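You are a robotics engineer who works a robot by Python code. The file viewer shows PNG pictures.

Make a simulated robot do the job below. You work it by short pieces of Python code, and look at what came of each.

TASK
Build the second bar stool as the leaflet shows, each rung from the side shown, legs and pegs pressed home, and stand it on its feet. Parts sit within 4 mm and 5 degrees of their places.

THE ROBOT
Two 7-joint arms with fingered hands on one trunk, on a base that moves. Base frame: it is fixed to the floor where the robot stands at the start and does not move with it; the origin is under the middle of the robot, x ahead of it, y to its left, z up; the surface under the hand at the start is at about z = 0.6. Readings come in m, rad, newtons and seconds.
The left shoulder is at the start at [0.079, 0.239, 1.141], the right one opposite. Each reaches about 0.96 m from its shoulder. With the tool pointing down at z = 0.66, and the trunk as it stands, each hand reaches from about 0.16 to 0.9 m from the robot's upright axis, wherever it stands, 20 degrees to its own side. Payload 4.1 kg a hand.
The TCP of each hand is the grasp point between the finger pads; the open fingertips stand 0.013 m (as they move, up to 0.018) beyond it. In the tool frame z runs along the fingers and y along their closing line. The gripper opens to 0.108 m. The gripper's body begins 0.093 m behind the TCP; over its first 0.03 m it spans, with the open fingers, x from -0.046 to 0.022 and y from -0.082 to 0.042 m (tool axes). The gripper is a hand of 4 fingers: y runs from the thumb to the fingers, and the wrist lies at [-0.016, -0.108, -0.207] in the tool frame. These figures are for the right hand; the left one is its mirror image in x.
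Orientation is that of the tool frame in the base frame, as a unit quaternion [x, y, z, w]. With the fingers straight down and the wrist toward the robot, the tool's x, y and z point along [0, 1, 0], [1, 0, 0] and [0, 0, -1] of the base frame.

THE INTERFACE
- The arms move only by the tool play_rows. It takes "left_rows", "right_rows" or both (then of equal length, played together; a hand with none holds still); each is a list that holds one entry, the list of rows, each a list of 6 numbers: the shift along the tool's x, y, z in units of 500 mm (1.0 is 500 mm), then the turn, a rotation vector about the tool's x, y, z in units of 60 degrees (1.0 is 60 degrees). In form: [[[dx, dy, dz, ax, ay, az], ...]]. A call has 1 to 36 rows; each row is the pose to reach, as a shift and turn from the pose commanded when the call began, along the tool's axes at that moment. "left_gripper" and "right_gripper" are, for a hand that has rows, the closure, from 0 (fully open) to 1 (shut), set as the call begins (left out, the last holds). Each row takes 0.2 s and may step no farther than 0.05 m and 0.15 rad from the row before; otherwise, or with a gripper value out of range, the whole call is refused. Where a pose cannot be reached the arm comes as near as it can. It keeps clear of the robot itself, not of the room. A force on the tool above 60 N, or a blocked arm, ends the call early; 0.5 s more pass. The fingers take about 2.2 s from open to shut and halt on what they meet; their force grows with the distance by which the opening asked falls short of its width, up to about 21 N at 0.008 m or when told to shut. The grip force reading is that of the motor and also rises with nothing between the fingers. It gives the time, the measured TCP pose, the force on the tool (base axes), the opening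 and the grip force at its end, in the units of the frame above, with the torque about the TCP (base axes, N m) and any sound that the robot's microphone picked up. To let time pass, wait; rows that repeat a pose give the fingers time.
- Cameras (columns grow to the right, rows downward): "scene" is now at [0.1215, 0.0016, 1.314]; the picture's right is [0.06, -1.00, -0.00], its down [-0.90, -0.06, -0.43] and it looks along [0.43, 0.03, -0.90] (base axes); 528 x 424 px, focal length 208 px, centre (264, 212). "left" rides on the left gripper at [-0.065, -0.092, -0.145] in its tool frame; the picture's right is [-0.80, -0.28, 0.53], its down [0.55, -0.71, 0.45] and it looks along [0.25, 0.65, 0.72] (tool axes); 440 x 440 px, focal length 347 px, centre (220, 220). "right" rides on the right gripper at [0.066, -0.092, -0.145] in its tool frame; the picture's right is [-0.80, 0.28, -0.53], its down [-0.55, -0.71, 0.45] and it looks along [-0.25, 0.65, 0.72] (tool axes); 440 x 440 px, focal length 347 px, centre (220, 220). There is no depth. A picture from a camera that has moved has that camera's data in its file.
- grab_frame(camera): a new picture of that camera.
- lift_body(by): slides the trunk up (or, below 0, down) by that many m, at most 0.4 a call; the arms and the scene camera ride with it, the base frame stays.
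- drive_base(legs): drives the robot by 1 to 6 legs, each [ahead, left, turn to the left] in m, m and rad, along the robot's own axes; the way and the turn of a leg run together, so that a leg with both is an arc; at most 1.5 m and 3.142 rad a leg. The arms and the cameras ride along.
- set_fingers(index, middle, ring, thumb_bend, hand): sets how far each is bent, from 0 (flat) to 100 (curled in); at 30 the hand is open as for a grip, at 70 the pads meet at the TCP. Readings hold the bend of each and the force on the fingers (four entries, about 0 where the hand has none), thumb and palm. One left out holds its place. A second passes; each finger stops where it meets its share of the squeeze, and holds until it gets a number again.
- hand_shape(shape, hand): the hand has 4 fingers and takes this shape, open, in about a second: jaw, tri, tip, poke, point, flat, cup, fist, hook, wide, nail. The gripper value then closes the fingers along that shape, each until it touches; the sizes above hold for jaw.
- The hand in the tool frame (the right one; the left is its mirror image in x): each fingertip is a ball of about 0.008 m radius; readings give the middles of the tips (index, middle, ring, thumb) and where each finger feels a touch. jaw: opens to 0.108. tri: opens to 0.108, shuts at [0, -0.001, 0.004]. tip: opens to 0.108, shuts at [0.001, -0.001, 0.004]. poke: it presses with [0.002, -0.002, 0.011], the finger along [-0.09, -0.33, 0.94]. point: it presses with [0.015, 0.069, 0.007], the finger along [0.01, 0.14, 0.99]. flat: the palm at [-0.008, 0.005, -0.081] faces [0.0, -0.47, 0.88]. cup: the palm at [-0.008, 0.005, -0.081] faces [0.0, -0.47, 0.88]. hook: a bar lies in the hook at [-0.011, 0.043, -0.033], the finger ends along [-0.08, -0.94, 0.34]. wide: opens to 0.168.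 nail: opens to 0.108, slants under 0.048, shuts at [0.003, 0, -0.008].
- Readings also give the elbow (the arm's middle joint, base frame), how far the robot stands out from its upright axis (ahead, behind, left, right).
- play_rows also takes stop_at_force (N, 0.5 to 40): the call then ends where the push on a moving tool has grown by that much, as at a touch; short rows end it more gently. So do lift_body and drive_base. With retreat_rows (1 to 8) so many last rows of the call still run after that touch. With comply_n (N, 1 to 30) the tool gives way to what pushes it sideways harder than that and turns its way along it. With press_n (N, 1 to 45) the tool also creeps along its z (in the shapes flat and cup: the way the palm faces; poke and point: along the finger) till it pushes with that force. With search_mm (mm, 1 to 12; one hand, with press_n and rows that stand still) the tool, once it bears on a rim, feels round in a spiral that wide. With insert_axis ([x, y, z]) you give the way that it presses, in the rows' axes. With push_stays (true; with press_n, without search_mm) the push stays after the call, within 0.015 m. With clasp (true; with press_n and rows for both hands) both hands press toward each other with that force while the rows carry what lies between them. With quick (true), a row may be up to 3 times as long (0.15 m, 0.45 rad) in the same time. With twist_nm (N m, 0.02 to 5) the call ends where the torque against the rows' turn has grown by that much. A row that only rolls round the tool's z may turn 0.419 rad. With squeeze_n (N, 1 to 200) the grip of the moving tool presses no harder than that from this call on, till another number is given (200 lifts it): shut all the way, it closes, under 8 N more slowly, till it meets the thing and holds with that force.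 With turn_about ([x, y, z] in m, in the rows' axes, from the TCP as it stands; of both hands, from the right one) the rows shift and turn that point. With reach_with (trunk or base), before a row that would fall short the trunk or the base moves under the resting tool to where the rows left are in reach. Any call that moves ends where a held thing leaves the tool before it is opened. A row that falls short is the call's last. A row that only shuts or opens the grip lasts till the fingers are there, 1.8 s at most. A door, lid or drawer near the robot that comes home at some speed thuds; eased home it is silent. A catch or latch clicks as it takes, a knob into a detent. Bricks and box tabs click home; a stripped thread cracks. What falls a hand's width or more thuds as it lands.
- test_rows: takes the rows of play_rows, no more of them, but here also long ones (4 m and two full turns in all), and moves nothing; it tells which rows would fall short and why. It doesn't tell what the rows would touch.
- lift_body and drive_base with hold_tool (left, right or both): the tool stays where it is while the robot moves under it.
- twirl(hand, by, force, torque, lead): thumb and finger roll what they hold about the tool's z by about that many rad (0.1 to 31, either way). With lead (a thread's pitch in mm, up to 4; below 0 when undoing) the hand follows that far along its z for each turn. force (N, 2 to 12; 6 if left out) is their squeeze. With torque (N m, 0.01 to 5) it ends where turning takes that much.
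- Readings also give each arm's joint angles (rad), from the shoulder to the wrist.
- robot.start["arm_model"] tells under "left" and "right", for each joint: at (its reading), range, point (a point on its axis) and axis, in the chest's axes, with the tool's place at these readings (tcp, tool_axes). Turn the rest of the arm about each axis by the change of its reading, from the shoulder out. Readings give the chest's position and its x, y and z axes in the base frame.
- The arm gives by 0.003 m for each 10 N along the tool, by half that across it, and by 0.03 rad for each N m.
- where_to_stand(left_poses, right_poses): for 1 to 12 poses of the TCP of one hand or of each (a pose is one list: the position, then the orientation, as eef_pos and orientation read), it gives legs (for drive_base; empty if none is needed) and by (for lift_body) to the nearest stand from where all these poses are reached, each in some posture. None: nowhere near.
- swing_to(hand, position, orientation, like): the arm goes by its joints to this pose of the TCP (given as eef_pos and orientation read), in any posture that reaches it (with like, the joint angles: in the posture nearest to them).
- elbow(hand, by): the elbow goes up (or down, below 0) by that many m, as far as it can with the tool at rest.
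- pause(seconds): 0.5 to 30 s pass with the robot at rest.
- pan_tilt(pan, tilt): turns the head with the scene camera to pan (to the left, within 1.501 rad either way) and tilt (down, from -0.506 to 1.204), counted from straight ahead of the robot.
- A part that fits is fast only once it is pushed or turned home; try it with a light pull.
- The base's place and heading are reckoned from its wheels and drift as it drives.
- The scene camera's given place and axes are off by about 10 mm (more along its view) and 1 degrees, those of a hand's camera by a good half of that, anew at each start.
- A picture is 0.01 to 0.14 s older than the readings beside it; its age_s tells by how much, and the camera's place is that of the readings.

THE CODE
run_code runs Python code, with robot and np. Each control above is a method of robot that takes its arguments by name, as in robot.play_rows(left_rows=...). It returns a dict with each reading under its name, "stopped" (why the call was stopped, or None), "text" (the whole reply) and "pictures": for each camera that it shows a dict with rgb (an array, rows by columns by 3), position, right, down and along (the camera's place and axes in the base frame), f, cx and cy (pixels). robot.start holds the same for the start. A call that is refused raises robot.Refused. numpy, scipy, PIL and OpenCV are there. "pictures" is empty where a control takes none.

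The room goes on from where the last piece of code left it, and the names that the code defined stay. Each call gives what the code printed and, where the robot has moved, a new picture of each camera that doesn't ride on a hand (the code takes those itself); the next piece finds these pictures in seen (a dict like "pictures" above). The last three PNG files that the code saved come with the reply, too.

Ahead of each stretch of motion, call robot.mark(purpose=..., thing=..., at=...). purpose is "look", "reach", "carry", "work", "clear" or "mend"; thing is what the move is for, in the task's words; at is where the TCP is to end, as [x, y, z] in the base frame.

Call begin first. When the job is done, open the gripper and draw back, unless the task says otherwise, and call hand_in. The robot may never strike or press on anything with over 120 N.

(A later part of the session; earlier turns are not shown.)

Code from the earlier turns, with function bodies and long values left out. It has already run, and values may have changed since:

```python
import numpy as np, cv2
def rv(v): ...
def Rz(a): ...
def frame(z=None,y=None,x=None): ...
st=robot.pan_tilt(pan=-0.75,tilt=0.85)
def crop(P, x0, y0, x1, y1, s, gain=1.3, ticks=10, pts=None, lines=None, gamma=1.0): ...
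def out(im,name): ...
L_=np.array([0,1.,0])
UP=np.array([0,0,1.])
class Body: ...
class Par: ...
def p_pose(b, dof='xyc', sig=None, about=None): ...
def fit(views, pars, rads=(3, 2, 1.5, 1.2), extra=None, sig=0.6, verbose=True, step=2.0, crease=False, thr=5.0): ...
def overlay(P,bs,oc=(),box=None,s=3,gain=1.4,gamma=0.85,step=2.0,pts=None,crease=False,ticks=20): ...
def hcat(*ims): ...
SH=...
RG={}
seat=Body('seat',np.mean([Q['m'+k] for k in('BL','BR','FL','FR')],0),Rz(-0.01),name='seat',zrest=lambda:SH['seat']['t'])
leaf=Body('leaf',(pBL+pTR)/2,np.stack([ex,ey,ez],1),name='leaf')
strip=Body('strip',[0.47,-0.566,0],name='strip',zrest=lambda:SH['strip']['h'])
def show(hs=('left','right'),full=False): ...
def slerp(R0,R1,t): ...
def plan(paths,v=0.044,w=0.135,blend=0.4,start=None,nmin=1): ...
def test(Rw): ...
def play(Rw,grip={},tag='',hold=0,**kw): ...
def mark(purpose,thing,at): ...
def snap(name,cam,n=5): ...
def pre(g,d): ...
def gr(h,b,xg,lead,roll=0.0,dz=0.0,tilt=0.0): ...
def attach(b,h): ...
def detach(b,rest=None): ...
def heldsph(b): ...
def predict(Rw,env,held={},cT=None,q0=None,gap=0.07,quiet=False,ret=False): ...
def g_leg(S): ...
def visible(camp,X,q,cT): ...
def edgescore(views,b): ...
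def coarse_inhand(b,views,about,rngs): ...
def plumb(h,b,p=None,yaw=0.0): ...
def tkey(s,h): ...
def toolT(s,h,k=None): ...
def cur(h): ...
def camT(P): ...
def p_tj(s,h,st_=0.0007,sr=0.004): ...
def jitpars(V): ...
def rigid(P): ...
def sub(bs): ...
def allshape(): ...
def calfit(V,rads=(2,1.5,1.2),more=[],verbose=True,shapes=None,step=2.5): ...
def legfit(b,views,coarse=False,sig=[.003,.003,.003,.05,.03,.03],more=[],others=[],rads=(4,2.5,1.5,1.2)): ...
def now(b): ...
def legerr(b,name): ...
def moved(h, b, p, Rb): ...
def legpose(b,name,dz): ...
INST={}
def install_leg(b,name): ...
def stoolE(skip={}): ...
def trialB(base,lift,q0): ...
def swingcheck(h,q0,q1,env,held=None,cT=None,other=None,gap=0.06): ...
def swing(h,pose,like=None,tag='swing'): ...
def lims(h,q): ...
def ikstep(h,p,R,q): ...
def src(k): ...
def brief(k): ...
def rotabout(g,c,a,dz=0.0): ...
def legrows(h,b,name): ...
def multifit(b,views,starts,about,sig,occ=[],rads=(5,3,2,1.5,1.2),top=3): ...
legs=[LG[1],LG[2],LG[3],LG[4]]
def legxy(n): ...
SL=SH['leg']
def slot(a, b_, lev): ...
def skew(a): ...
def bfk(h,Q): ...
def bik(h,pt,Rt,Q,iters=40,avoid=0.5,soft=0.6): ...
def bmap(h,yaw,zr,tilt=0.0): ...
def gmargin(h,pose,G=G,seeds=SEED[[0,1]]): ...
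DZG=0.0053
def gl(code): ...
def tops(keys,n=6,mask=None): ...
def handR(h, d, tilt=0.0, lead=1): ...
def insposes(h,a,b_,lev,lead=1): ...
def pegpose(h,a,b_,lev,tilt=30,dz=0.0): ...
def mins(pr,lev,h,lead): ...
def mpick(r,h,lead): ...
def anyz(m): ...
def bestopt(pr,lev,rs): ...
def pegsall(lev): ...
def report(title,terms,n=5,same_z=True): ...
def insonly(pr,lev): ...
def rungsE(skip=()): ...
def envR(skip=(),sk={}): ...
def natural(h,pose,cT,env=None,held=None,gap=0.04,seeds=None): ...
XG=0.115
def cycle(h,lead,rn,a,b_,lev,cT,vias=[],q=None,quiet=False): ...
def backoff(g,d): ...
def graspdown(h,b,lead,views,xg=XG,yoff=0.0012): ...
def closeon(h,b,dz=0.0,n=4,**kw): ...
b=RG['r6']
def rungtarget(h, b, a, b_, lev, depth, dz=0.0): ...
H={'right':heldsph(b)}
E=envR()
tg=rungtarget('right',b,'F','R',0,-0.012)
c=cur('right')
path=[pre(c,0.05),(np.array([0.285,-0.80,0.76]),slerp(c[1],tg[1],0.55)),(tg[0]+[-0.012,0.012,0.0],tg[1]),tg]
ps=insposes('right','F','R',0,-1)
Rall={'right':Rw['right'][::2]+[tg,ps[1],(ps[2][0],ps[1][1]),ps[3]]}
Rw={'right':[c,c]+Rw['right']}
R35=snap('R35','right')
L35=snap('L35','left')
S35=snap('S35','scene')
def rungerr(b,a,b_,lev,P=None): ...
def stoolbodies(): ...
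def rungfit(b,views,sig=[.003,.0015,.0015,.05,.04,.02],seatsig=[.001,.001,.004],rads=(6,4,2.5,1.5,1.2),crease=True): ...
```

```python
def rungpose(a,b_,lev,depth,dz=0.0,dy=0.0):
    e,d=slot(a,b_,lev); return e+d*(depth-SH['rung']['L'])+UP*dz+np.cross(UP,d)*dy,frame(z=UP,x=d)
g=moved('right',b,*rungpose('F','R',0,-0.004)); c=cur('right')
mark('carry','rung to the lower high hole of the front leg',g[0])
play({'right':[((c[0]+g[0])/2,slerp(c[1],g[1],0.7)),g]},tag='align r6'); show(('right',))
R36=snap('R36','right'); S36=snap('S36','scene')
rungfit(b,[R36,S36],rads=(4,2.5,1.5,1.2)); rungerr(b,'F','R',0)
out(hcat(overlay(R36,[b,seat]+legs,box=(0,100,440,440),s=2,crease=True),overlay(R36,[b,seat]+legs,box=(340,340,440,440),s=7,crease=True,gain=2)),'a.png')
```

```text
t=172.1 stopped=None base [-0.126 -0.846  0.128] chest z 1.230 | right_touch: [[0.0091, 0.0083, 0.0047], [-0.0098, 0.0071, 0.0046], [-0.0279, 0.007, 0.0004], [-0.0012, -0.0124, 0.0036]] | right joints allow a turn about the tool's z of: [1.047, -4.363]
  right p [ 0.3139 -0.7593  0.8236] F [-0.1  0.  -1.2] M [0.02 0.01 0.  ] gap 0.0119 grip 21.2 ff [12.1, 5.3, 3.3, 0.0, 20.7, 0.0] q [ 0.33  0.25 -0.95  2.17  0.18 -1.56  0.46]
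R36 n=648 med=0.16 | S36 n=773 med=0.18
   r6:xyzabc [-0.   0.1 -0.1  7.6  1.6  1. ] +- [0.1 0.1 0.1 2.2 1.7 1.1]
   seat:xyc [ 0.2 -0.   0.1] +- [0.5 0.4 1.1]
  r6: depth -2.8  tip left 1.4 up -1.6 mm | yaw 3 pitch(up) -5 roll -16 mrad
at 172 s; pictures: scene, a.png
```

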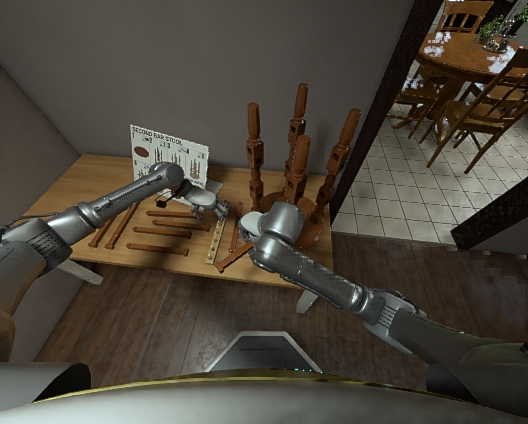

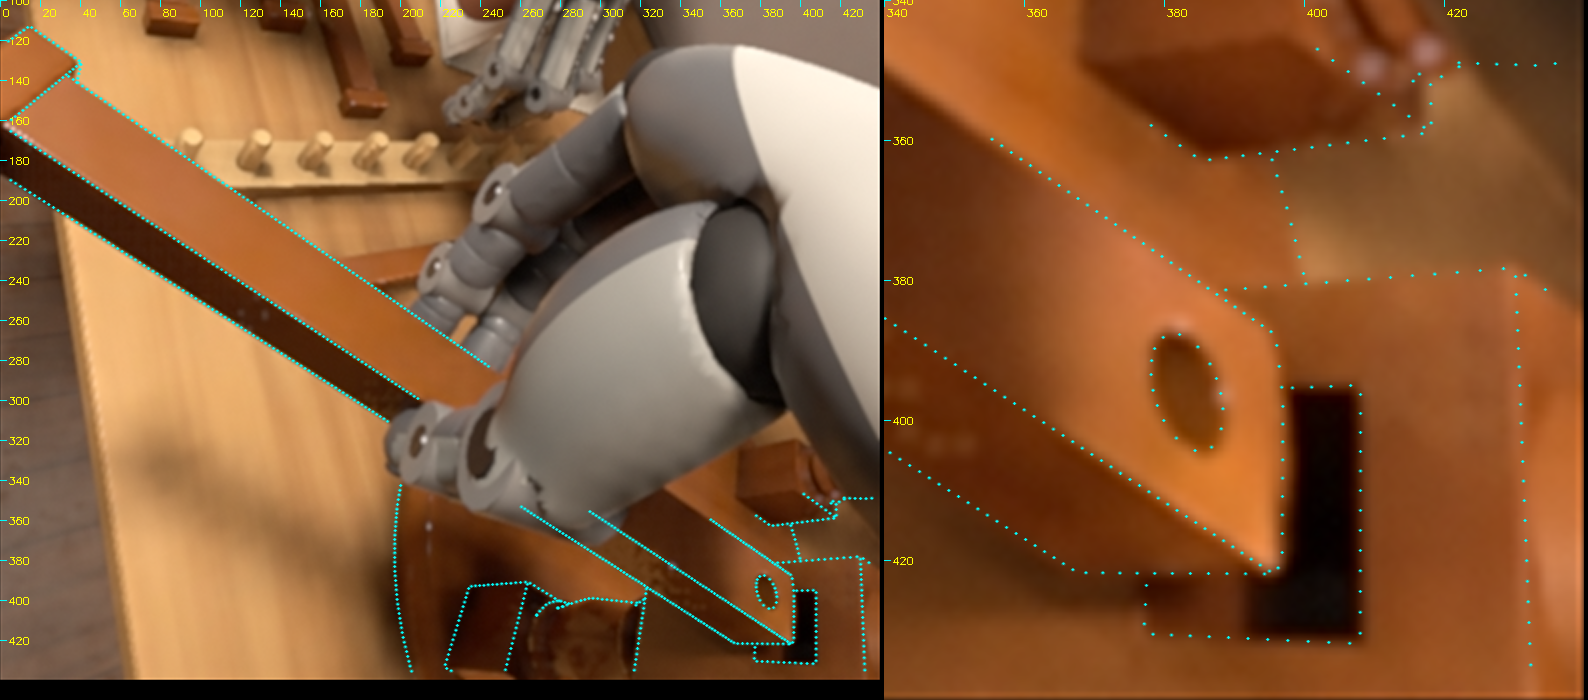

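```python
def strokerows(h,b,a,b_,lev,depths): return [moved(h,b,*rungpose(a,b_,lev,x)) for x in depths]
rw=strokerows('right',b,'F','R',0,[-0.002,0.004,0.012,0.025,0.04,0.055,0.072])
predict({'right':rw},envR(),{},gap=0.02)
mark('work','rung through the front leg',rw[-1][0])
play({'right':rw},tag='stroke r6',stop_at_force=6); show(('right',)); rungerr(b,'F','R',0)
R37=snap('R37','right'); S37=snap('S37','scene'); L37=snap('L37','left')
rungfit(b,[R37,S37,L37],rads=(4,2.5,1.5,1.2)); rungerr(b,'F','R',0)
out(hcat(overlay(R37,[b,seat]+legs,box=(0,0,440,440),s=1.6,crease=True),overlay(L37,[b,seat]+legs,box=(0,0,440,440),s=1.6)),'a.png')
```

```text
right rows 7 err 0.000/0.00 margin 0.34 qend [ 0.34  0.37 -0.81  2.16  0.33 -1.47  0.38] FL:l7@6=0.008
t=175.8 stopped=None base [-0.126 -0.846  0.128] chest z 1.230 | right_touch: [[0.0085, 0.0075, 0.0045], [-0.0106, 0.0075, 0.0046], [-0.0267, 0.0065, 0.0], [-0.001, -0.0132, 0.003]] | right joints allow a turn about the tool's z of: [1.222, -4.189]
  right p [ 0.3669 -0.8103  0.8231] F [ 0.2  1.  -0.5] M [ 0.03 -0.05  0.04] gap 0.0123 grip 20.9 ff [12.8, 5.1, 3.7, 0.0, 21.0, 0.1] q [ 0.34  0.37 -0.81  2.16  0.32 -1.47  0.38]
  r6: depth 71.5  tip left 0.5 up -1.8 mm | yaw 0 pitch(up) 1 roll 4 mrad
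R37 n=774 med=0.20 | S37 n=674 med=0.16 | L37 n=606 med=0.37
   r6:xyzabc [ -0.1  -0.4   0.1  -4.2   5.3 -29.6] +- [0.1 0.1 0.1 2.4 1.7 1.1]
   seat:xyc [ 0.5  0.3 -0.1] +- [0.4 0.4 1. ]
  r6: depth 71.7  tip left 1.7 up -0.9 mm | yaw 25 pitch(up) -3 roll 9 mrad
at 176 s; pictures: scene, a.png
```

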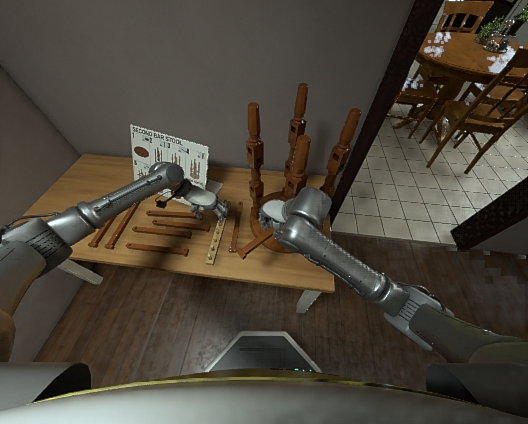

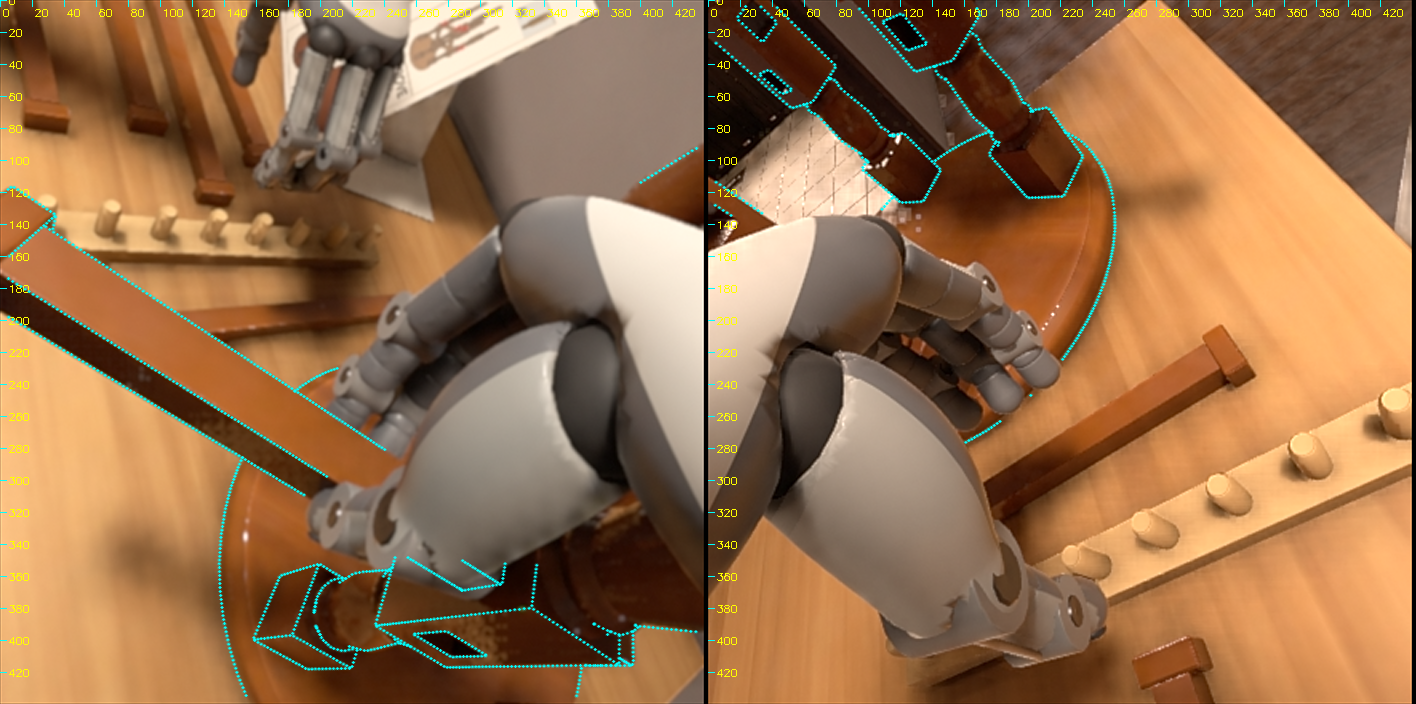

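```python
RL=SH['rung']['L']; TH=SH['rung']['th']
def fingerpose(h,lead,pt,d,tilt,tipv):
    R=handR(h,d,tilt,lead); return pt-R@tipv,R
detach(b); p,R=b.pose(); e,d=slot('F','R',0)
back=p-R[:,0]*TH; tipv=np.array([-0.0285,0.0295,0.0])
c=cur('right'); ballpt=back-d*(0.008+0.007)-UP*0.005
gp=fingerpose('right',-1,ballpt,d,np.radians(3),tipv)
via=(gp[0]+gp[1][:,1]*0.0295,gp[1]); via[0][2]=c[0][2]-0.004
Rw=plan({'right':[via,gp]},blend=0.15); Rw={'right':[c,c]+Rw['right']}
E=envR(); predict(Rw,E,{},gap=0.044); test(Rw)
mark('reach','head of the rung',gp[0])
play(Rw,grip={'right':0.59},tag='behind head'); show(('right',),full=True)
R38=snap('R38','right'); S38=snap('S38','scene'); L38=snap('L38','left')
out(hcat(overlay(R38,[b,seat]+legs,box=(0,0,440,440),s=1.6,crease=True),overlay(S38,[b,seat]+legs,box=(180,100,380,320),s=3.2)),'a.png')
```

```text
right rows 9 err 0.000/0.00 margin 0.32 qend [ 0.2   0.14 -1.21  2.19 -0.18 -1.6   0.58] FL:l7@0=0.009 r6:fing@5=0.004 body:fa@8=0.007
  test: every row is in reach
t=179.3 stopped=None base [-0.127 -0.846  0.128] chest z 1.230 | right joints allow a turn about the tool's z of: [0.873, -5.061]
  right p [ 0.2161 -0.719   0.818 ] F [-0.5 -0.9 -0.4] M [ 0.01 -0.03 -0.01] gap 0.043 grip 0.2 ff [0.1, 0.1, 0.0, 0.1, 0.1, 0.0] q [ 0.31  0.2  -1.29  2.22 -0.14 -1.63  0.72]
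     tips [[0.0093, 0.03, 0.0044], [-0.0104, 0.0301, 0.0044], [-0.0279, 0.0307, 0.0008], [-0.0025, -0.0299, 0.003]] bend [53.0, 54.0, 53.0, 54.0]
at 179 s; pictures: scene, a.png
```

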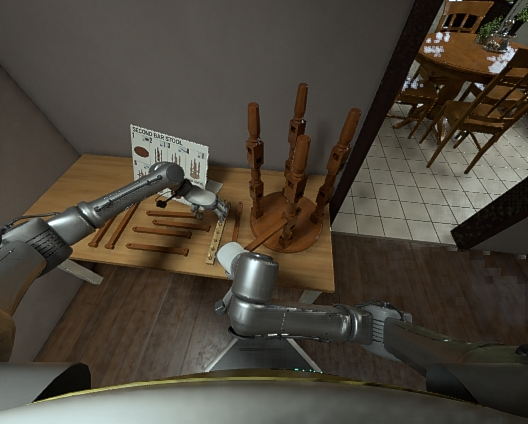

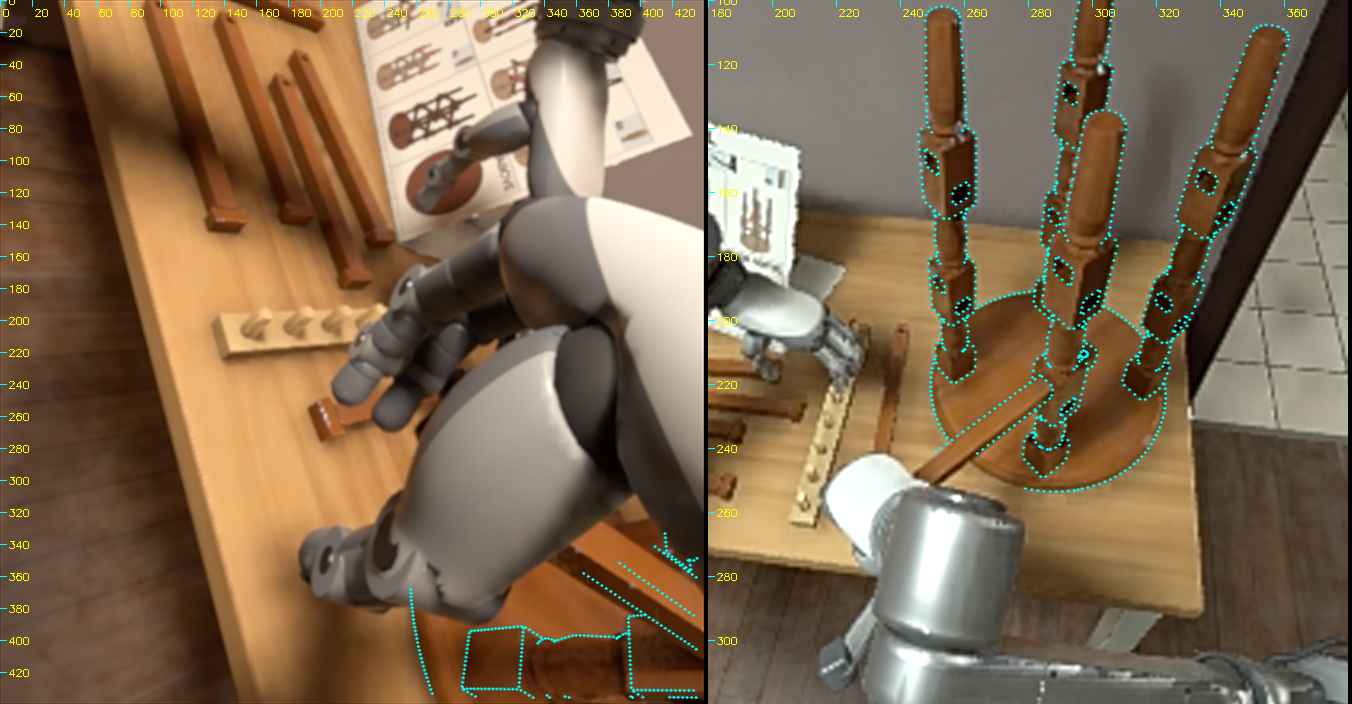

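```python
def inhole(b,a,b_,lev,depth,pitch=0.0,yaw=0.0):
    e,d=slot(a,b_,lev); c=e+d*SL['b']/2; R=frame(z=UP,x=d)@rv([0,0,yaw])@rv([0,-pitch,0]); x=RL-depth+SL['b']/2
    b.parent=None; b.zrest=None; b.R=R; b.t=c-R[:,0]*x; return [x,0,0]
def holefit(b,a,b_,lev,depth,views,pitches=(0.0,0.03,0.06),yaws=(-0.03,0,0.03),dof='xbc'):
    R_=[]
    for pi_ in pitches:
        for ya in yaws:
            ab=inhole(b,a,b_,lev,depth,pi_,ya); V=[(P,[b],stoolbodies()) for P in views]
            fit(V,[p_pose(b,dof,sig=[{'x':.002,'y':.002,'z':.0005,'b':.05,'c':.05}[k] for k in dof],about=ab)],rads=(5,3,2,1.5),crease=True,verbose=False,step=3.0)
            R_.append((edgescore(views,b),b.t.copy(),b.R.copy()))
    R_.sort(key=lambda x:-x[0]); b.t,b.R=R_[0][1],R_[0][2]; print('scores',np.round([x[0] for x in R_],2))
    return rungerr(b,a,b_,lev)
holefit(b,'F','R',0,0.0717,[R38,S38])
p,R=b.pose(); back=p-R[:,0]*TH; tp,tR=cur('right'); ball=tp+tR@np.array(st['right_fingertips'][2]); y=np.cross(UP,d)
print('ball from head centre: along %.1f left %.1f up %.1f'%tuple(1000*np.array([(ball-back)@d,(ball-back)@y,(ball-back)[2]])),'head vs axis left %.1f up %.1f'%((back-e)@y*1000,(back-e)[2]*1000))
out(hcat(overlay(R38,[b,seat]+legs,box=(260,260,440,440),s=4,crease=True),overlay(S38,[b,seat]+legs,box=(230,180,340,270),s=8)),'a.png')
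```

```text
scores [3.69 3.66 3.65 3.63 3.63 3.62 3.62 3.62 3.28]
  r6: depth 70.5  tip left -0.9 up 4.2 mm | yaw 2 pitch(up) 80 roll 19 mrad
ball from head centre: along -15.1 left -3.7 up 15.2 head vs axis left -1.4 up -16.9
at 179 s; pictures: a.png
```

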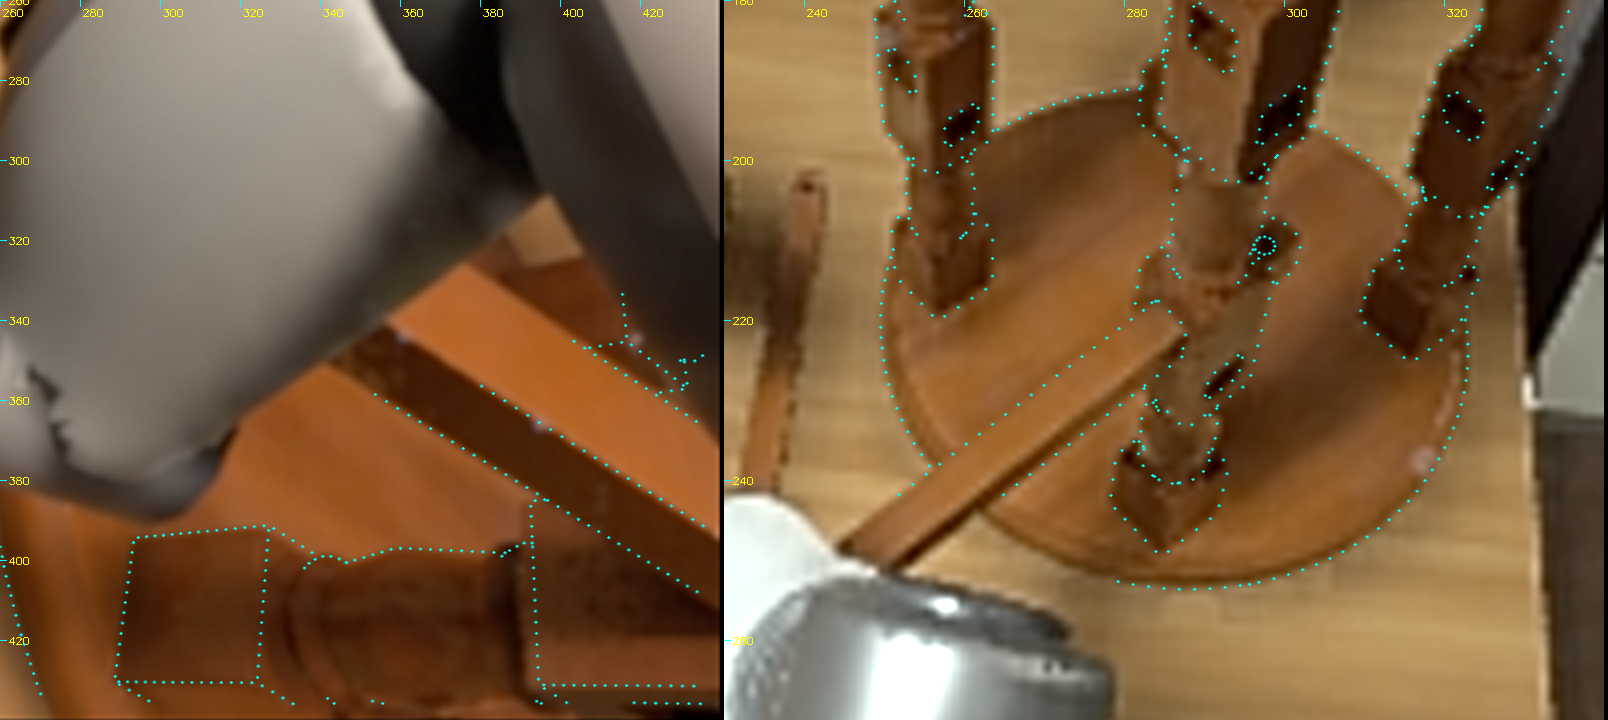

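```python
def push1(h,lead,b,a,b_,lev,d1=0.160,tilt1=25,run=True):
    e,d=slot(a,b_,lev); y=np.cross(UP,d); p,R=b.pose(); back=p-R[:,0]*TH; tipv=np.array(st[h+'_fingertips'][2 if lead<0 else 0])
    x0=(back-e)@d; y0=(back-e)@y; z0=(back-e)[2]; x1=d1-RL-TH; c=cur(h); t0=np.arcsin(np.clip(c[1][:,2]@d,-1,1))
    def gpose(x,yy,z,t): return fingerpose(h,lead,e+d*(x-0.008)+y*yy+UP*z,d,t,tipv)
    rw=[gpose(x0-0.004,y0,z0,t0)]; T1=np.radians(tilt1)
    for f in (0.08,0.25,0.45,0.65,0.82,0.94,1.0):
        rw.append(gpose(x0+(x1-x0)*f,y0*(1-f),z0+(-0.003-z0)*f**1.3,t0+(T1-t0)*f))
    rw.append(gpose(x1-0.002,0,0.004,T1)); rw.append(gpose(x1-0.002,0,0.0097-0.0007+0.004,T1))
    return rw
rw=push1('right',-1,b,'F','R',0)
predict({'right':rw},envR(('r6',)),{},gap=0.044); test({'right':rw})
mark('work','rung pushed toward the second leg',rw[-1][0])
play({'right':rw},tag='push1 r6'); show(('right',))
R39=snap('R39','right'); S39=snap('S39','scene'); L39=snap('L39','left')
holefit(b,'F','R',0,0.16,[R39,S39],pitches=(-0.03,0,0.03))
def ballerr(h,lead,b,a,b_,lev):
    e,d=slot(a,b_,lev); p,R=b.pose(); back=p-R[:,0]*TH; tp,tR=cur(h); ball=tp+tR@np.array(st[h+'_fingertips'][2 if lead<0 else 0]); y=np.cross(UP,d)
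    print('  ball from head centre: along %.1f left %.1f up %.1f'%tuple(1000*np.array([(ball-back)@d,(ball-back)@y,(ball-back)[2]])),'| head vs axis left %.1f up %.1f'%((back-e)@y*1000,(back-e)[2]*1000))
ballerr('right',-1,b,'F','R',0)
out(hcat(overlay(R39,[b,seat]+legs,box=(140,140,440,440),s=2.5,crease=True),overlay(S39,[b,seat]+legs,box=(240,170,350,265),s=8)),'a.png')
```

```text
right rows 10 err 0.000/0.00 margin 0.29 qend [ 0.39  0.28 -1.31  2.16 -0.3  -1.72  0.56] body:wr@0=0.017
  test: every row is in reach
t=181.6 stopped=None base [-0.126 -0.846  0.128] chest z 1.230 | right joints allow a turn about the tool's z of: [1.222, -4.887]
  right p [ 0.2918 -0.7817  0.8217] F [-0.1 -0.4  0.4] M [ 0.    0.01 -0.01] gap 0.0435 grip 0.0 ff [0.1, 0.0, 0.0, 0.0, 0.1, 0.0] q [ 0.43  0.3  -1.34  2.16 -0.27 -1.73  0.6 ]
scores [3.26 3.26 3.24 3.23 3.23 3.22 3.21 3.19 3.19]
  r6: depth 157.3  tip left 0.2 up -3.2 mm | yaw 19 pitch(up) -23 roll 7 mrad
  ball from head centre: along -5.9 left 6.2 up 9.6 | head vs axis left -4.9 up 2.8
at 182 s; pictures: scene, a.png
```

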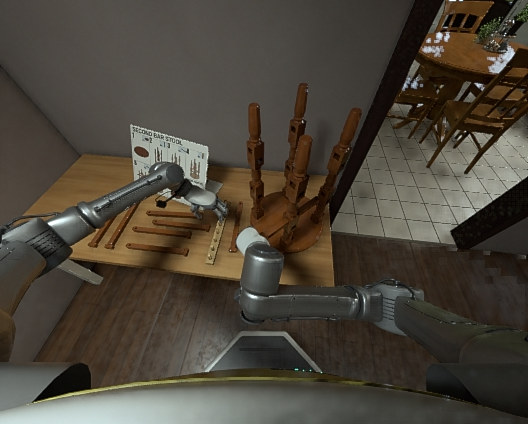

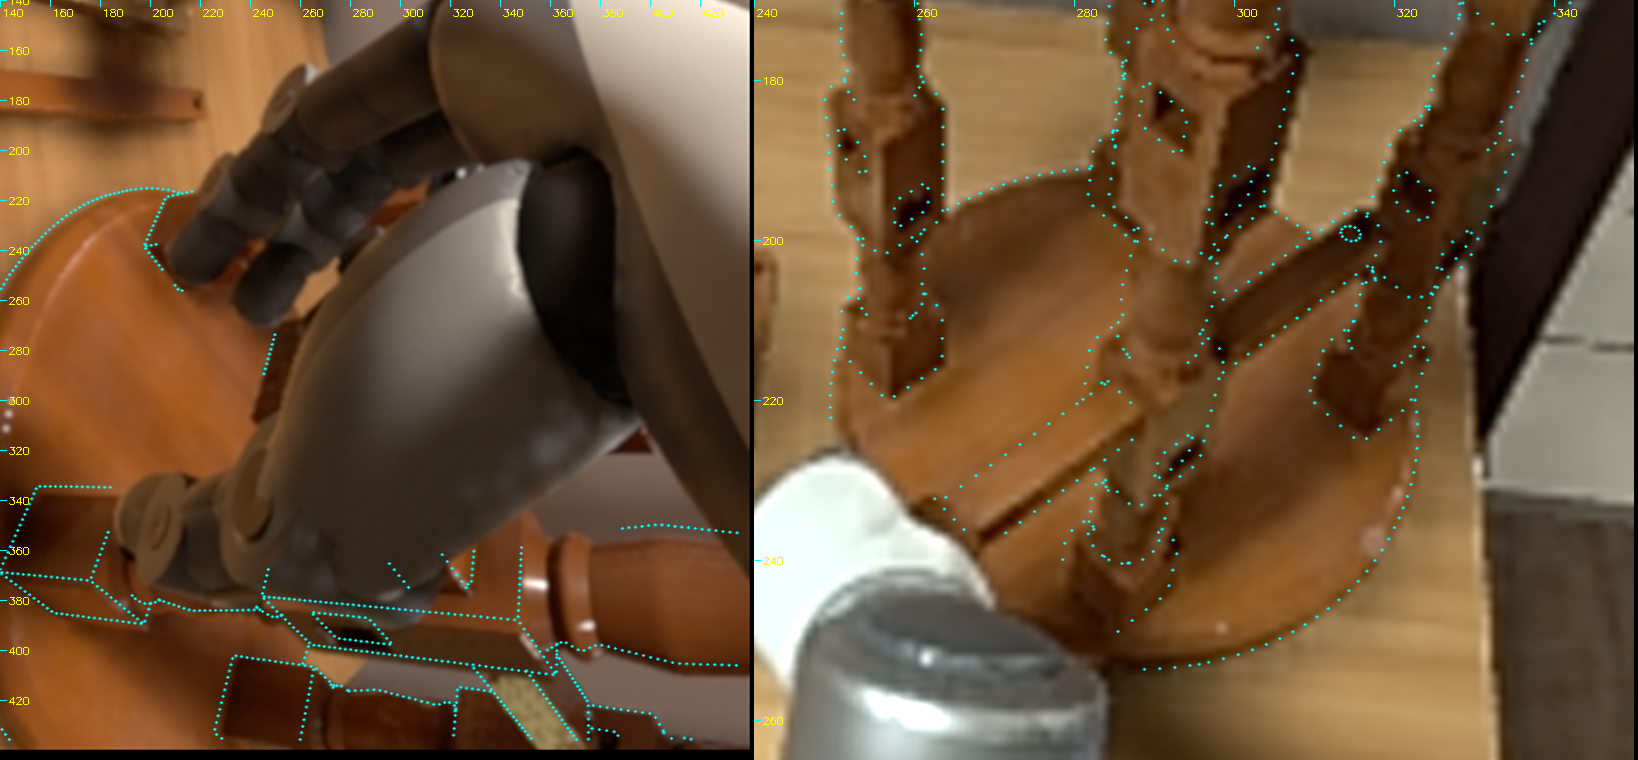

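```python
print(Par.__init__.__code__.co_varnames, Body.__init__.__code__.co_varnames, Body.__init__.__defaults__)
def slotbody(a,b_,lev):
    e,d=slot(a,b_,lev); ps,Rs=seat.pose(); return Body('rung',Rs.T@(e-ps),Rs.T@frame(z=UP,x=d),seat,'slot'+a+b_+str(lev),None)
def inhole(b,a,b_,lev,depth,pitch=0.0,yaw=0.0,dz=0.0):
    b.parent=slotbody(a,b_,lev); b.zrest=None; R=rv([0,0,yaw])@rv([0,-pitch,0]); x=RL-depth+SL['b']/2
    b.R=R; b.t=np.array([SL['b']/2,0,dz])-R[:,0]*x; return [x,0,0]
def holefit(b,a,b_,lev,depth,views,pitches=(0.0,0.04,0.08),yaws=(-0.03,0,0.03),sigp=0.05,dz=0.0):
    R_=[]
    for pi_ in pitches:
        for ya in yaws:
            ab=inhole(b,a,b_,lev,depth,pi_,ya,dz); V=[(P,[b],[x for x in stoolbodies() if x is not b]) for P in views]
            fit(V,[p_pose(b,'xbc',sig=[.002,sigp,.05],about=ab)],rads=(4,2.5,1.5),crease=True,verbose=False,step=2.0)
            R_.append((edgescore(views,b),b.t.copy(),b.R.copy()))
    R_.sort(key=lambda x:-x[0]); b.t,b.R=R_[0][1],R_[0][2]; print('scores',np.round([x[0] for x in R_],2))
    V=[(P,[b]+[x for x in stoolbodies() if x is not b and x.kind!='peg'],[]) for P in views]
    fit(V,[p_pose(b,'xbc',sig=[.002,sigp,.05],about=ab),p_pose(seat,'xyc',sig=[.001,.001,.004])]+jitpars(V),rads=(2,1.5,1.2),crease=True)
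    return rungerr(b,a,b_,lev)
holefit(b,'F','R',0,0.0717,[R38,S38])
holefit(b,'F','R',0,0.16,[R39,S39],pitches=(0,),sigp=0.002,dz=-0.0007); ballerr('right',-1,b,'F','R',0)
out(hcat(crop(S39,255,180,335,245,10,gain=2),overlay(S39,[b,seat]+legs,box=(255,180,335,245),s=10,gain=2,crease=True)),'a.png')
```

```text
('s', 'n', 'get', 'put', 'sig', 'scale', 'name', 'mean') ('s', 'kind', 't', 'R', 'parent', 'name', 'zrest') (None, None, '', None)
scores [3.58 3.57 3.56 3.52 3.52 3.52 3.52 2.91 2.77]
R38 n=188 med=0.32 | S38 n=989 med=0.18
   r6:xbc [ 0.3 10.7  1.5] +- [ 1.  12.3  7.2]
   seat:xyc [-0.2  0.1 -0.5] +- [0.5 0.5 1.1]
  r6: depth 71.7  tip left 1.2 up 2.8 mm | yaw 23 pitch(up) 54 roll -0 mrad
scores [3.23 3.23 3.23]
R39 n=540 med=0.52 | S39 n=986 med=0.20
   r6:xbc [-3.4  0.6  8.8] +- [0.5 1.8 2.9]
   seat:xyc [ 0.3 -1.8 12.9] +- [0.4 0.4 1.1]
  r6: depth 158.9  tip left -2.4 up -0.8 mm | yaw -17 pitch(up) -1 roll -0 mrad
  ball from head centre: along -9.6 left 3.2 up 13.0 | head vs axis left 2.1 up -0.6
at 182 s; pictures: a.png
```

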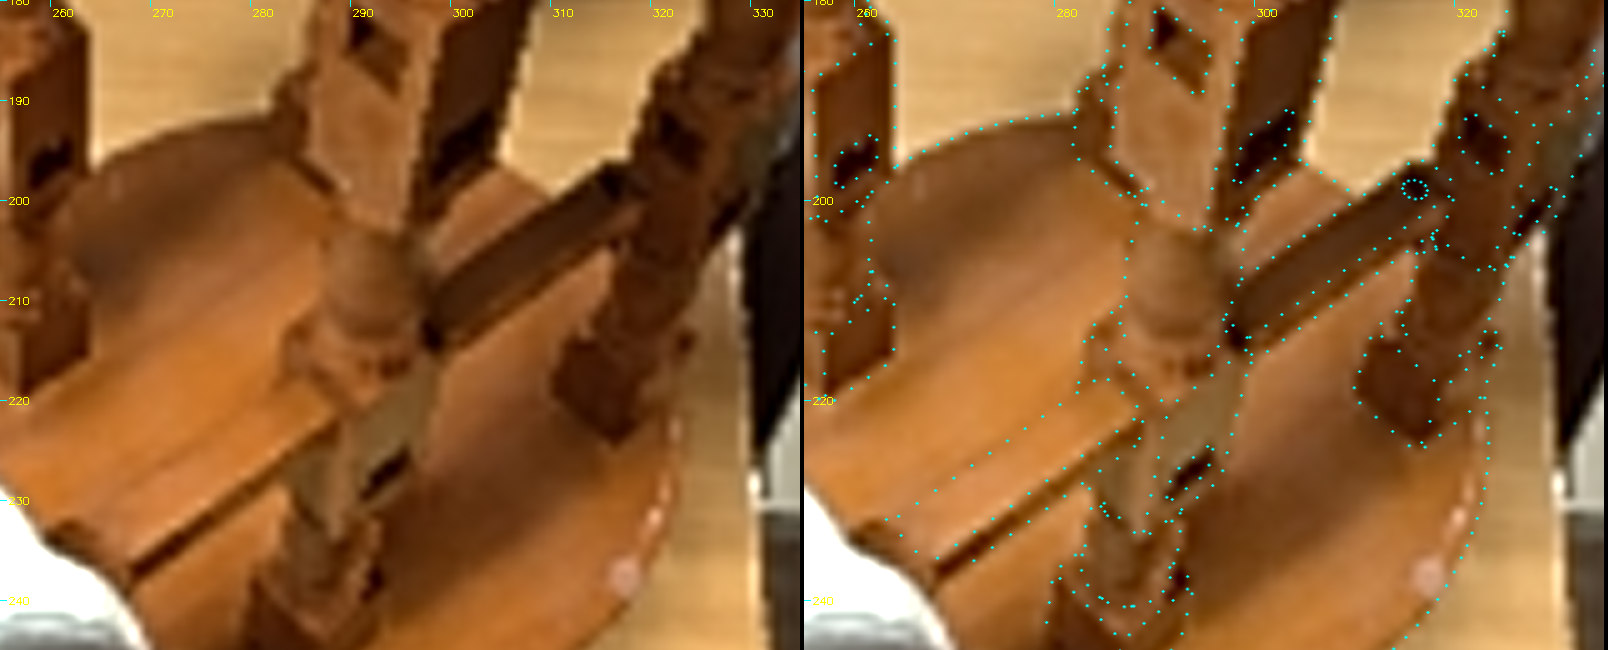

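```python
import cv2
from PIL import Image
def blend(P1,P2,box,s):
    x0,y0,x1,y1=box; a=P1['rgbf'].mean(2)[y0:y1,x0:x1]; c=P2['rgbf'].mean(2)[y0:y1,x0:x1]
    im=np.clip(np.dstack([a,c,c])*1.8,0,255).astype(np.uint8); return Image.fromarray(cv2.resize(im,None,fx=s,fy=s,interpolation=cv2.INTER_CUBIC))
print(type(crop(S39,0,0,10,10,2)))
hh_=hcat(blend(L38,L39,(0,0,300,260),3),blend(S38,S39,(220,70,380,270),4)); out(hh_,'a.png')
for P_ in (L38,L39): print(P_['state']['left_eef_pos'],P_['state']['left_orientation'],P_['state']['chest axes'])
```

```text
<class 'numpy.ndarray'>
Traceback (most recent call last):
  File "code128", line 8, in <module>
    hh_=hcat(blend(L38,L39,(0,0,300,260),3),blend(S38,S39,(220,70,380,270),4)); out(hh_,'a.png')
AttributeError: 'Image' object has no attribute 'shape'. Did you mean: 'save'?
at 182 s; pictures: none, as the robot has not moved
```

```python
def blend(P1,P2,box,s):
    x0,y0,x1,y1=box; a=P1['rgbf'].mean(2)[y0:y1,x0:x1]; c=P2['rgbf'].mean(2)[y0:y1,x0:x1]
    im=np.clip(np.dstack([a,c,c])*1.8,0,255).astype(np.uint8); return cv2.resize(im,None,fx=s,fy=s,interpolation=cv2.INTER_CUBIC)
out(hcat(blend(L38,L39,(0,0,300,260),3),blend(S38,S39,(220,70,380,270),4)),'a.png')
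for P_ in (L38,L39): print(P_['state']['left_eef_pos'],P_['state']['left_orientation'],P_['state']['chest axes'])
```

```text
[0.6398, -0.3258, 0.7397] [0.97, 0.245, -0.002, -0.001] [[0.8453, 0.5344, -0.0033], [-0.5344, 0.8453, -0.0011], [0.0022, 0.0027, 1.0]]
[0.6398, -0.3258, 0.7398] [0.97, 0.245, -0.002, -0.001] [[0.8454, 0.5341, -0.0034], [-0.5341, 0.8454, -0.0012], [0.0022, 0.0028, 1.0]]
at 182 s; pictures: a.png
```

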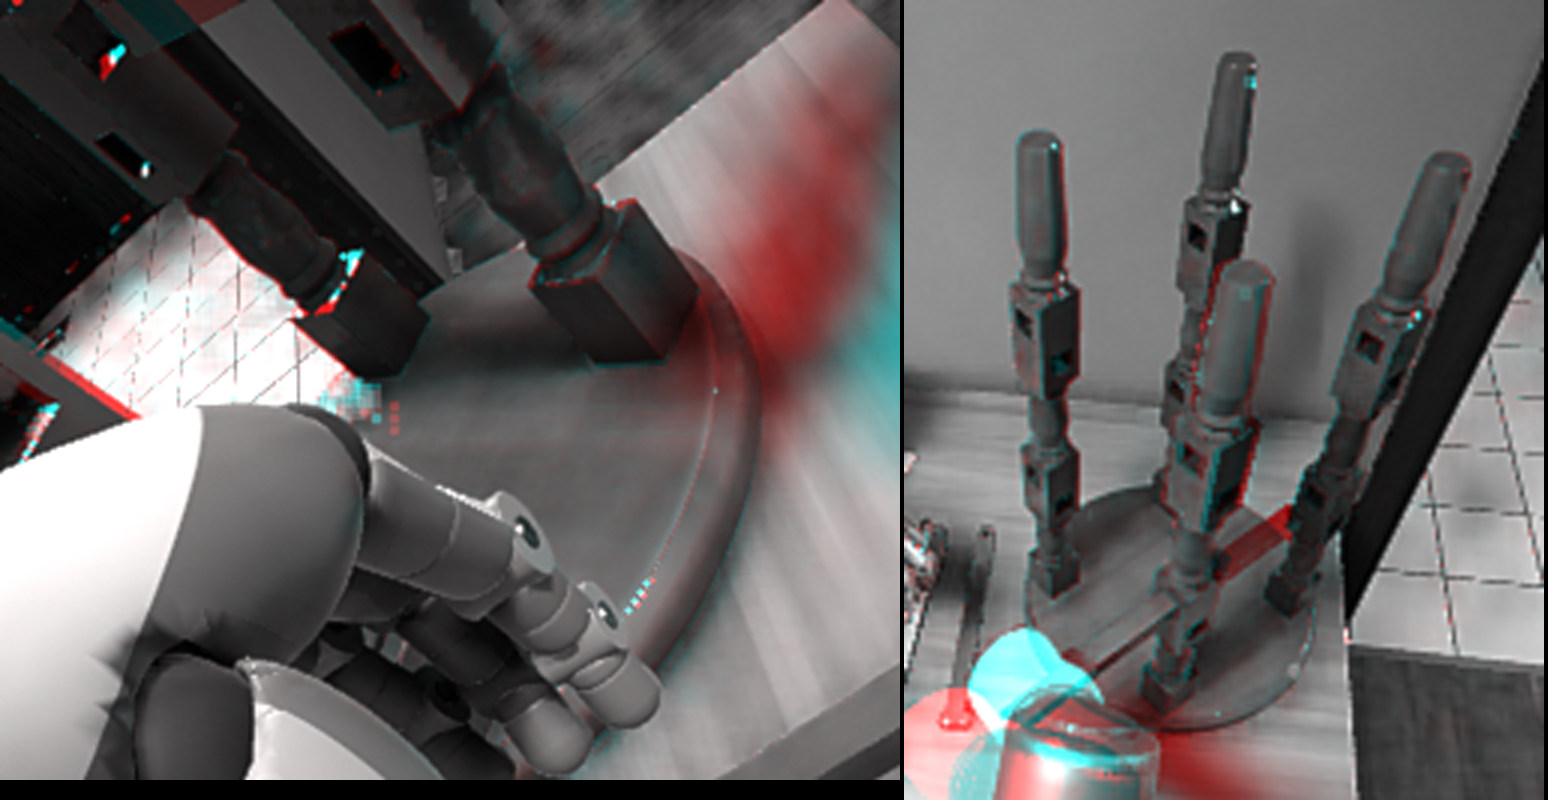

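```python
V=[(P,[b]+stoolbodies(),[]) for P in (R39,S39,L39)]
fit(V,[p_pose(b,'xc',sig=[.002,.05],about=[RL-0.159+0.02,0,0]),p_pose(seat,'xyc',sig=[.002,.002,.01])]+jitpars(V),rads=(3,2,1.5,1.2),crease=True)
rungerr(b,'F','R',0); ballerr('right',-1,b,'F','R',0)
def push2(h,lead,b,a,b_,lev,up=0.004):
    e,d=slot(a,b_,lev); y=np.cross(UP,d); p,R=b.pose(); back=p-R[:,0]*TH; tipv=np.array(st[h+'_fingertips'][2 if lead<0 else 0]); c=cur(h); ball=c[0]+c[1]@tipv
    x0=(back-e)@d; y0=(back-e)@y; yb=(ball-e)@y; zb=(ball-e)[2]; zt=0.0097-0.0007+up; t0=np.arcsin(np.clip(c[1][:,2]@d,-1,1)); off=np.sqrt(0.008**2-up**2)
    def gpose(depth,yy,z): return e+d*(depth-RL-TH-off)+y*yy+UP*z-c[1]@tipv,c[1]
    d0=x0+RL+TH; yb0=y0+np.clip(yb-y0,-0.002,0.002)
    rw=[gpose(d0-0.001,yb0,zt),gpose(d0+0.008,yb0-y0*0.4,zt),gpose(0.180,yb0-y0,zt)]
    rw+=[gpose(x,yb0-y0,zt) for x in (0.19,0.205,0.22,0.235,0.245,RL+0.001,RL+0.004)]
    return rw
rw=push2('right',-1,b,'F','R',0)
predict({'right':rw},envR(('r6',)),{},gap=0.044)
mark('work','rung pushed through the second leg to its head',rw[-2][0])
play({'right':rw},tag='push2 r6',stop_at_force=4); show(('right',))
R40=snap('R40','right'); S40=snap('S40','scene'); L40=snap('L40','left')
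e,d=slot('F','R',0); tp,tR=cur('right'); ball=tp+tR@np.array(st['right_fingertips'][2]); dep=(ball-e)@d+0.007+RL+TH; print('depth by finger',dep)
holefit(b,'F','R',0,min(dep,RL),[S40,L40],pitches=(0,),yaws=(0,),sigp=0.01)
out(hcat(crop(S40,255,170,345,245,9,gain=2),overlay(S40,[b,seat]+legs,box=(255,170,345,245),s=9,gain=2,crease=True)),'a.png')
```

```text
R39 n=559 med=0.46 | S39 n=991 med=0.20 | L39 n=579 med=0.31
   r6:xc [-0.4  3.8] +- [0.4 2. ]
   seat:xyc [ 0.2 -0.6  1.1] +- [0.4 0.4 1. ]
  r6: depth 158.5  tip left -1.9 up -0.8 mm | yaw -14 pitch(up) -1 roll -0 mrad
  ball from head centre: along -9.9 left 4.2 up 13.0 | head vs axis left 1.7 up -0.6
  right rows 10 err 0.000/0.00 margin 0.28 qend [ 0.41  0.5  -1.16  2.2  -0.13 -1.55  0.52] FL:fing@9=0.005 body:wr@0=0.039
t=186.6 stopped=stopped in row 10 (right hand): the force on the tool changed by as much as was asked; the commanded pose now lies on the row's line, as far along as the tool got base [-0.126 -0.846  0.128] chest z 1.230 | right_touch: [None, None, [-0.0309, 0.0298, 0.0088], None] | right joints allow a turn about the tool's z of: [1.571, -4.887] | stopped in row 10 (right hand): the force on the tool changed by as much as was asked; the commanded pose now lies on the row's line, as far along as the tool got
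  right p [ 0.3583 -0.8494  0.821 ] F [-2.6  1.9  0.4] M [-0.06 -0.06  0.07] gap 0.0435 grip 0.0 ff [0.0, 0.0, 2.6, 0.1, 0.0, 0.1] q [ 0.44  0.5  -1.19  2.2  -0.13 -1.57  0.55]
depth by finger 0.2494579915175575
scores [2.52]
S40 n=813 med=0.19 | L40 n=595 med=0.37
   r6:xbc [ 1.2 -6.1  2.8] +- [1.5 2.3 3.1]
   seat:xyc [-0.4 -0.4 -0.3] +- [0.5 0.4 1.1]
  r6: depth 250.8  tip left 2.1 up -3.0 mm | yaw 9 pitch(up) -13 roll 0 mrad
at 187 s; pictures: scene, a.png
```

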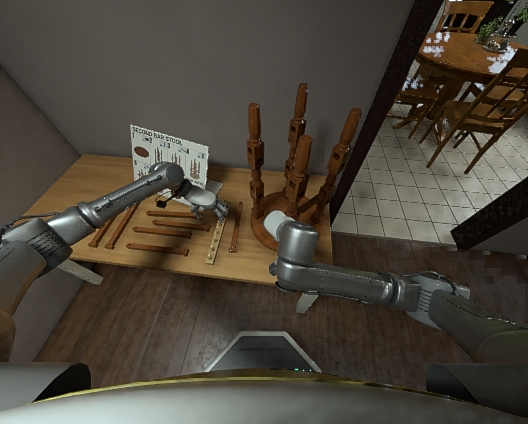

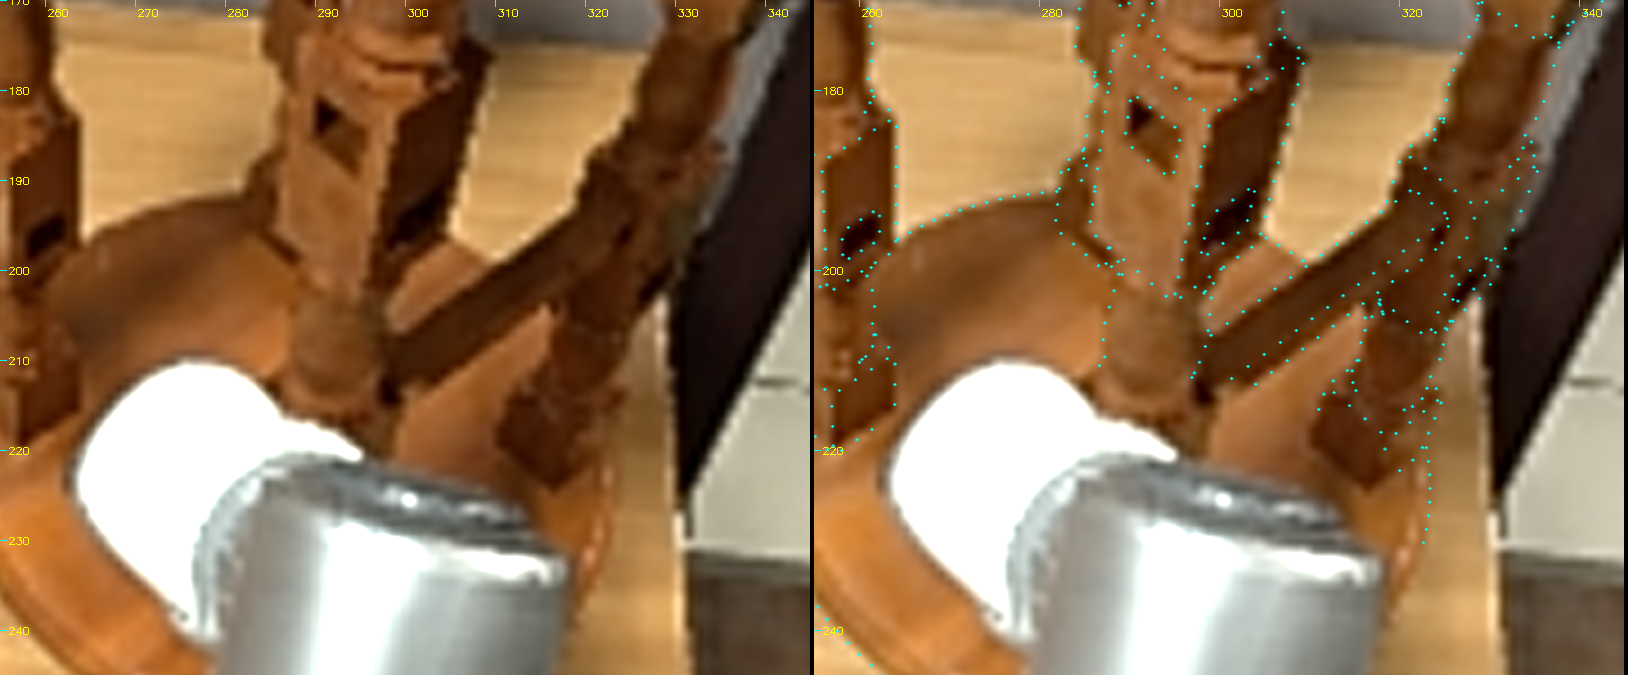

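```python
def install_rung(b,a,b_,lev,depth=None):
    sb=slotbody(a,b_,lev); depth=RL if depth is None else depth
    b.parent=seat; b.R=sb.R.copy(); b.t=sb.t+sb.R[:,0]*(depth-RL)-UP*0.0006; b.zrest=None; INST[a+b_+str(lev)]=b
install_rung(RG['r6'],'F','R',0); H={}
c=cur('right'); e,d=slot('F','R',0); E=envR()
parkR=(np.array([0.33,-1.27,0.84]),handR('right',Rz(0.1)@L_))
g5=gr('left',RG['r5'],XG,-1,dz=DZG)
pathR=[(c[0]-d*0.07+UP*0.005,slerp(c[1],parkR[1],0.15)),(np.array([0.285,-0.95,0.83]),slerp(c[1],parkR[1],0.6)),parkR]
Rw=plan({'right':pathR,'left':[pre(g5,0.06),pre(g5,0.035)]})
predict(Rw,E,{},gap=0.044); test(Rw)
```

```text
right rows 14 err 0.000/0.00 margin 0.00 qend [-0.49  1.03  0.03  2.3   0.57 -0.98  0.59] FL:fing@0=0.026 FR0:fing@0=0.013 body:wr@4=0.035
  left rows 14 err 0.000/0.00 margin 0.81 qend [ 0.79  0.41 -0.92  0.99  1.54 -1.05 -1.29] seat:fing@13=0.021 BL:fing@13=0.018 pegs:fing@13=0.018 r5:fing@13=0.024
  test: every row is in reach
at 187 s; pictures: scene
```

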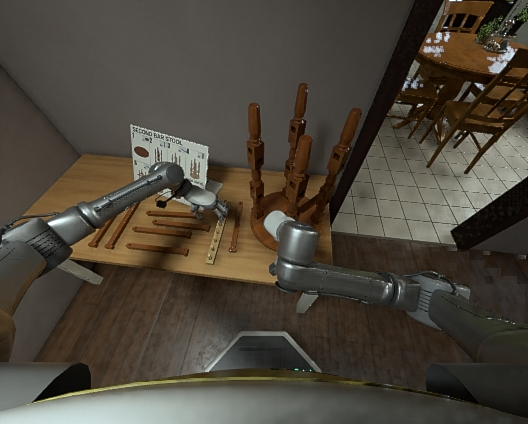

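```python
parkR=(np.array([0.36,-1.27,0.80]),handR('right',Rz(0.1)@L_)@rv([-0.35,0,0])); print(parkR[1][:,2])
pathR=[(c[0]-d*0.065+UP*0.0,slerp(c[1],parkR[1],0.15)),(np.array([0.29,-0.95,0.78]),slerp(c[1],parkR[1],0.7)),parkR]
Rw=plan({'right':pathR,'left':[pre(g5,0.06),pre(g5,0.035)]})
q,W=predict(Rw,E,{},gap=0.044,ret=True); test(Rw)
if W['right']['margin']>0.1:
    mark('clear','first rung; left hand to rung r5',parkR[0])
    play(Rw,grip={'left':0.66},tag='clear r6, to r5'); show()
    L41=snap('L41','left'); S41=snap('S41','scene'); R41=snap('R41','right')
    out(hcat(overlay(L41,[RG['r5'],strip]+stoolbodies(),box=(0,0,440,440),s=1.8),overlay(S41,stoolbodies(),box=(230,150,360,270),s=6.5,gain=1.8)),'a.png')
```

```text
[ 0.3412  0.0342 -0.9394]
  right rows 14 err 0.000/0.00 margin 0.23 qend [-0.5   1.23 -0.36  1.94 -0.67 -0.37  1.82] FL:fing@0=0.026 FR0:fing@0=0.013 body:wr@4=0.015
  left rows 14 err 0.000/0.00 margin 0.81 qend [ 0.79  0.41 -0.92  0.99  1.54 -1.05 -1.29] seat:fing@13=0.021 BL:fing@13=0.018 pegs:fing@13=0.018 r5:fing@13=0.024
  test: every row is in reach
t=190.6 stopped=None base [-0.126 -0.846  0.128] chest z 1.231 | left joints allow a turn about the tool's z of: [0.349, -2.793] | right joints allow a turn about the tool's z of: [5.061, -5.061]
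  left p [ 0.4989 -0.6508  0.6491] F [-0.1  0.8  0.2] M [ 0.01 -0.02 -0.02] gap 0.0364 grip 0.0 ff [0.1, 0.0, 0.0, 0.0, 0.0, 0.1] q [ 0.78  0.42 -0.91  1.    1.54 -1.06 -1.28]
  right p [ 0.3583 -1.2713  0.7998] F [-0.5  0.2  0.4] M [-0.02 -0.02 -0.01] gap 0.0435 grip 0.0 ff [0.0, 0.0, 0.0, 0.0, 0.0, 0.1] q [-0.51  1.23 -0.35  1.96 -0.66 -0.39  1.81]
at 191 s; pictures: scene, a.png
```

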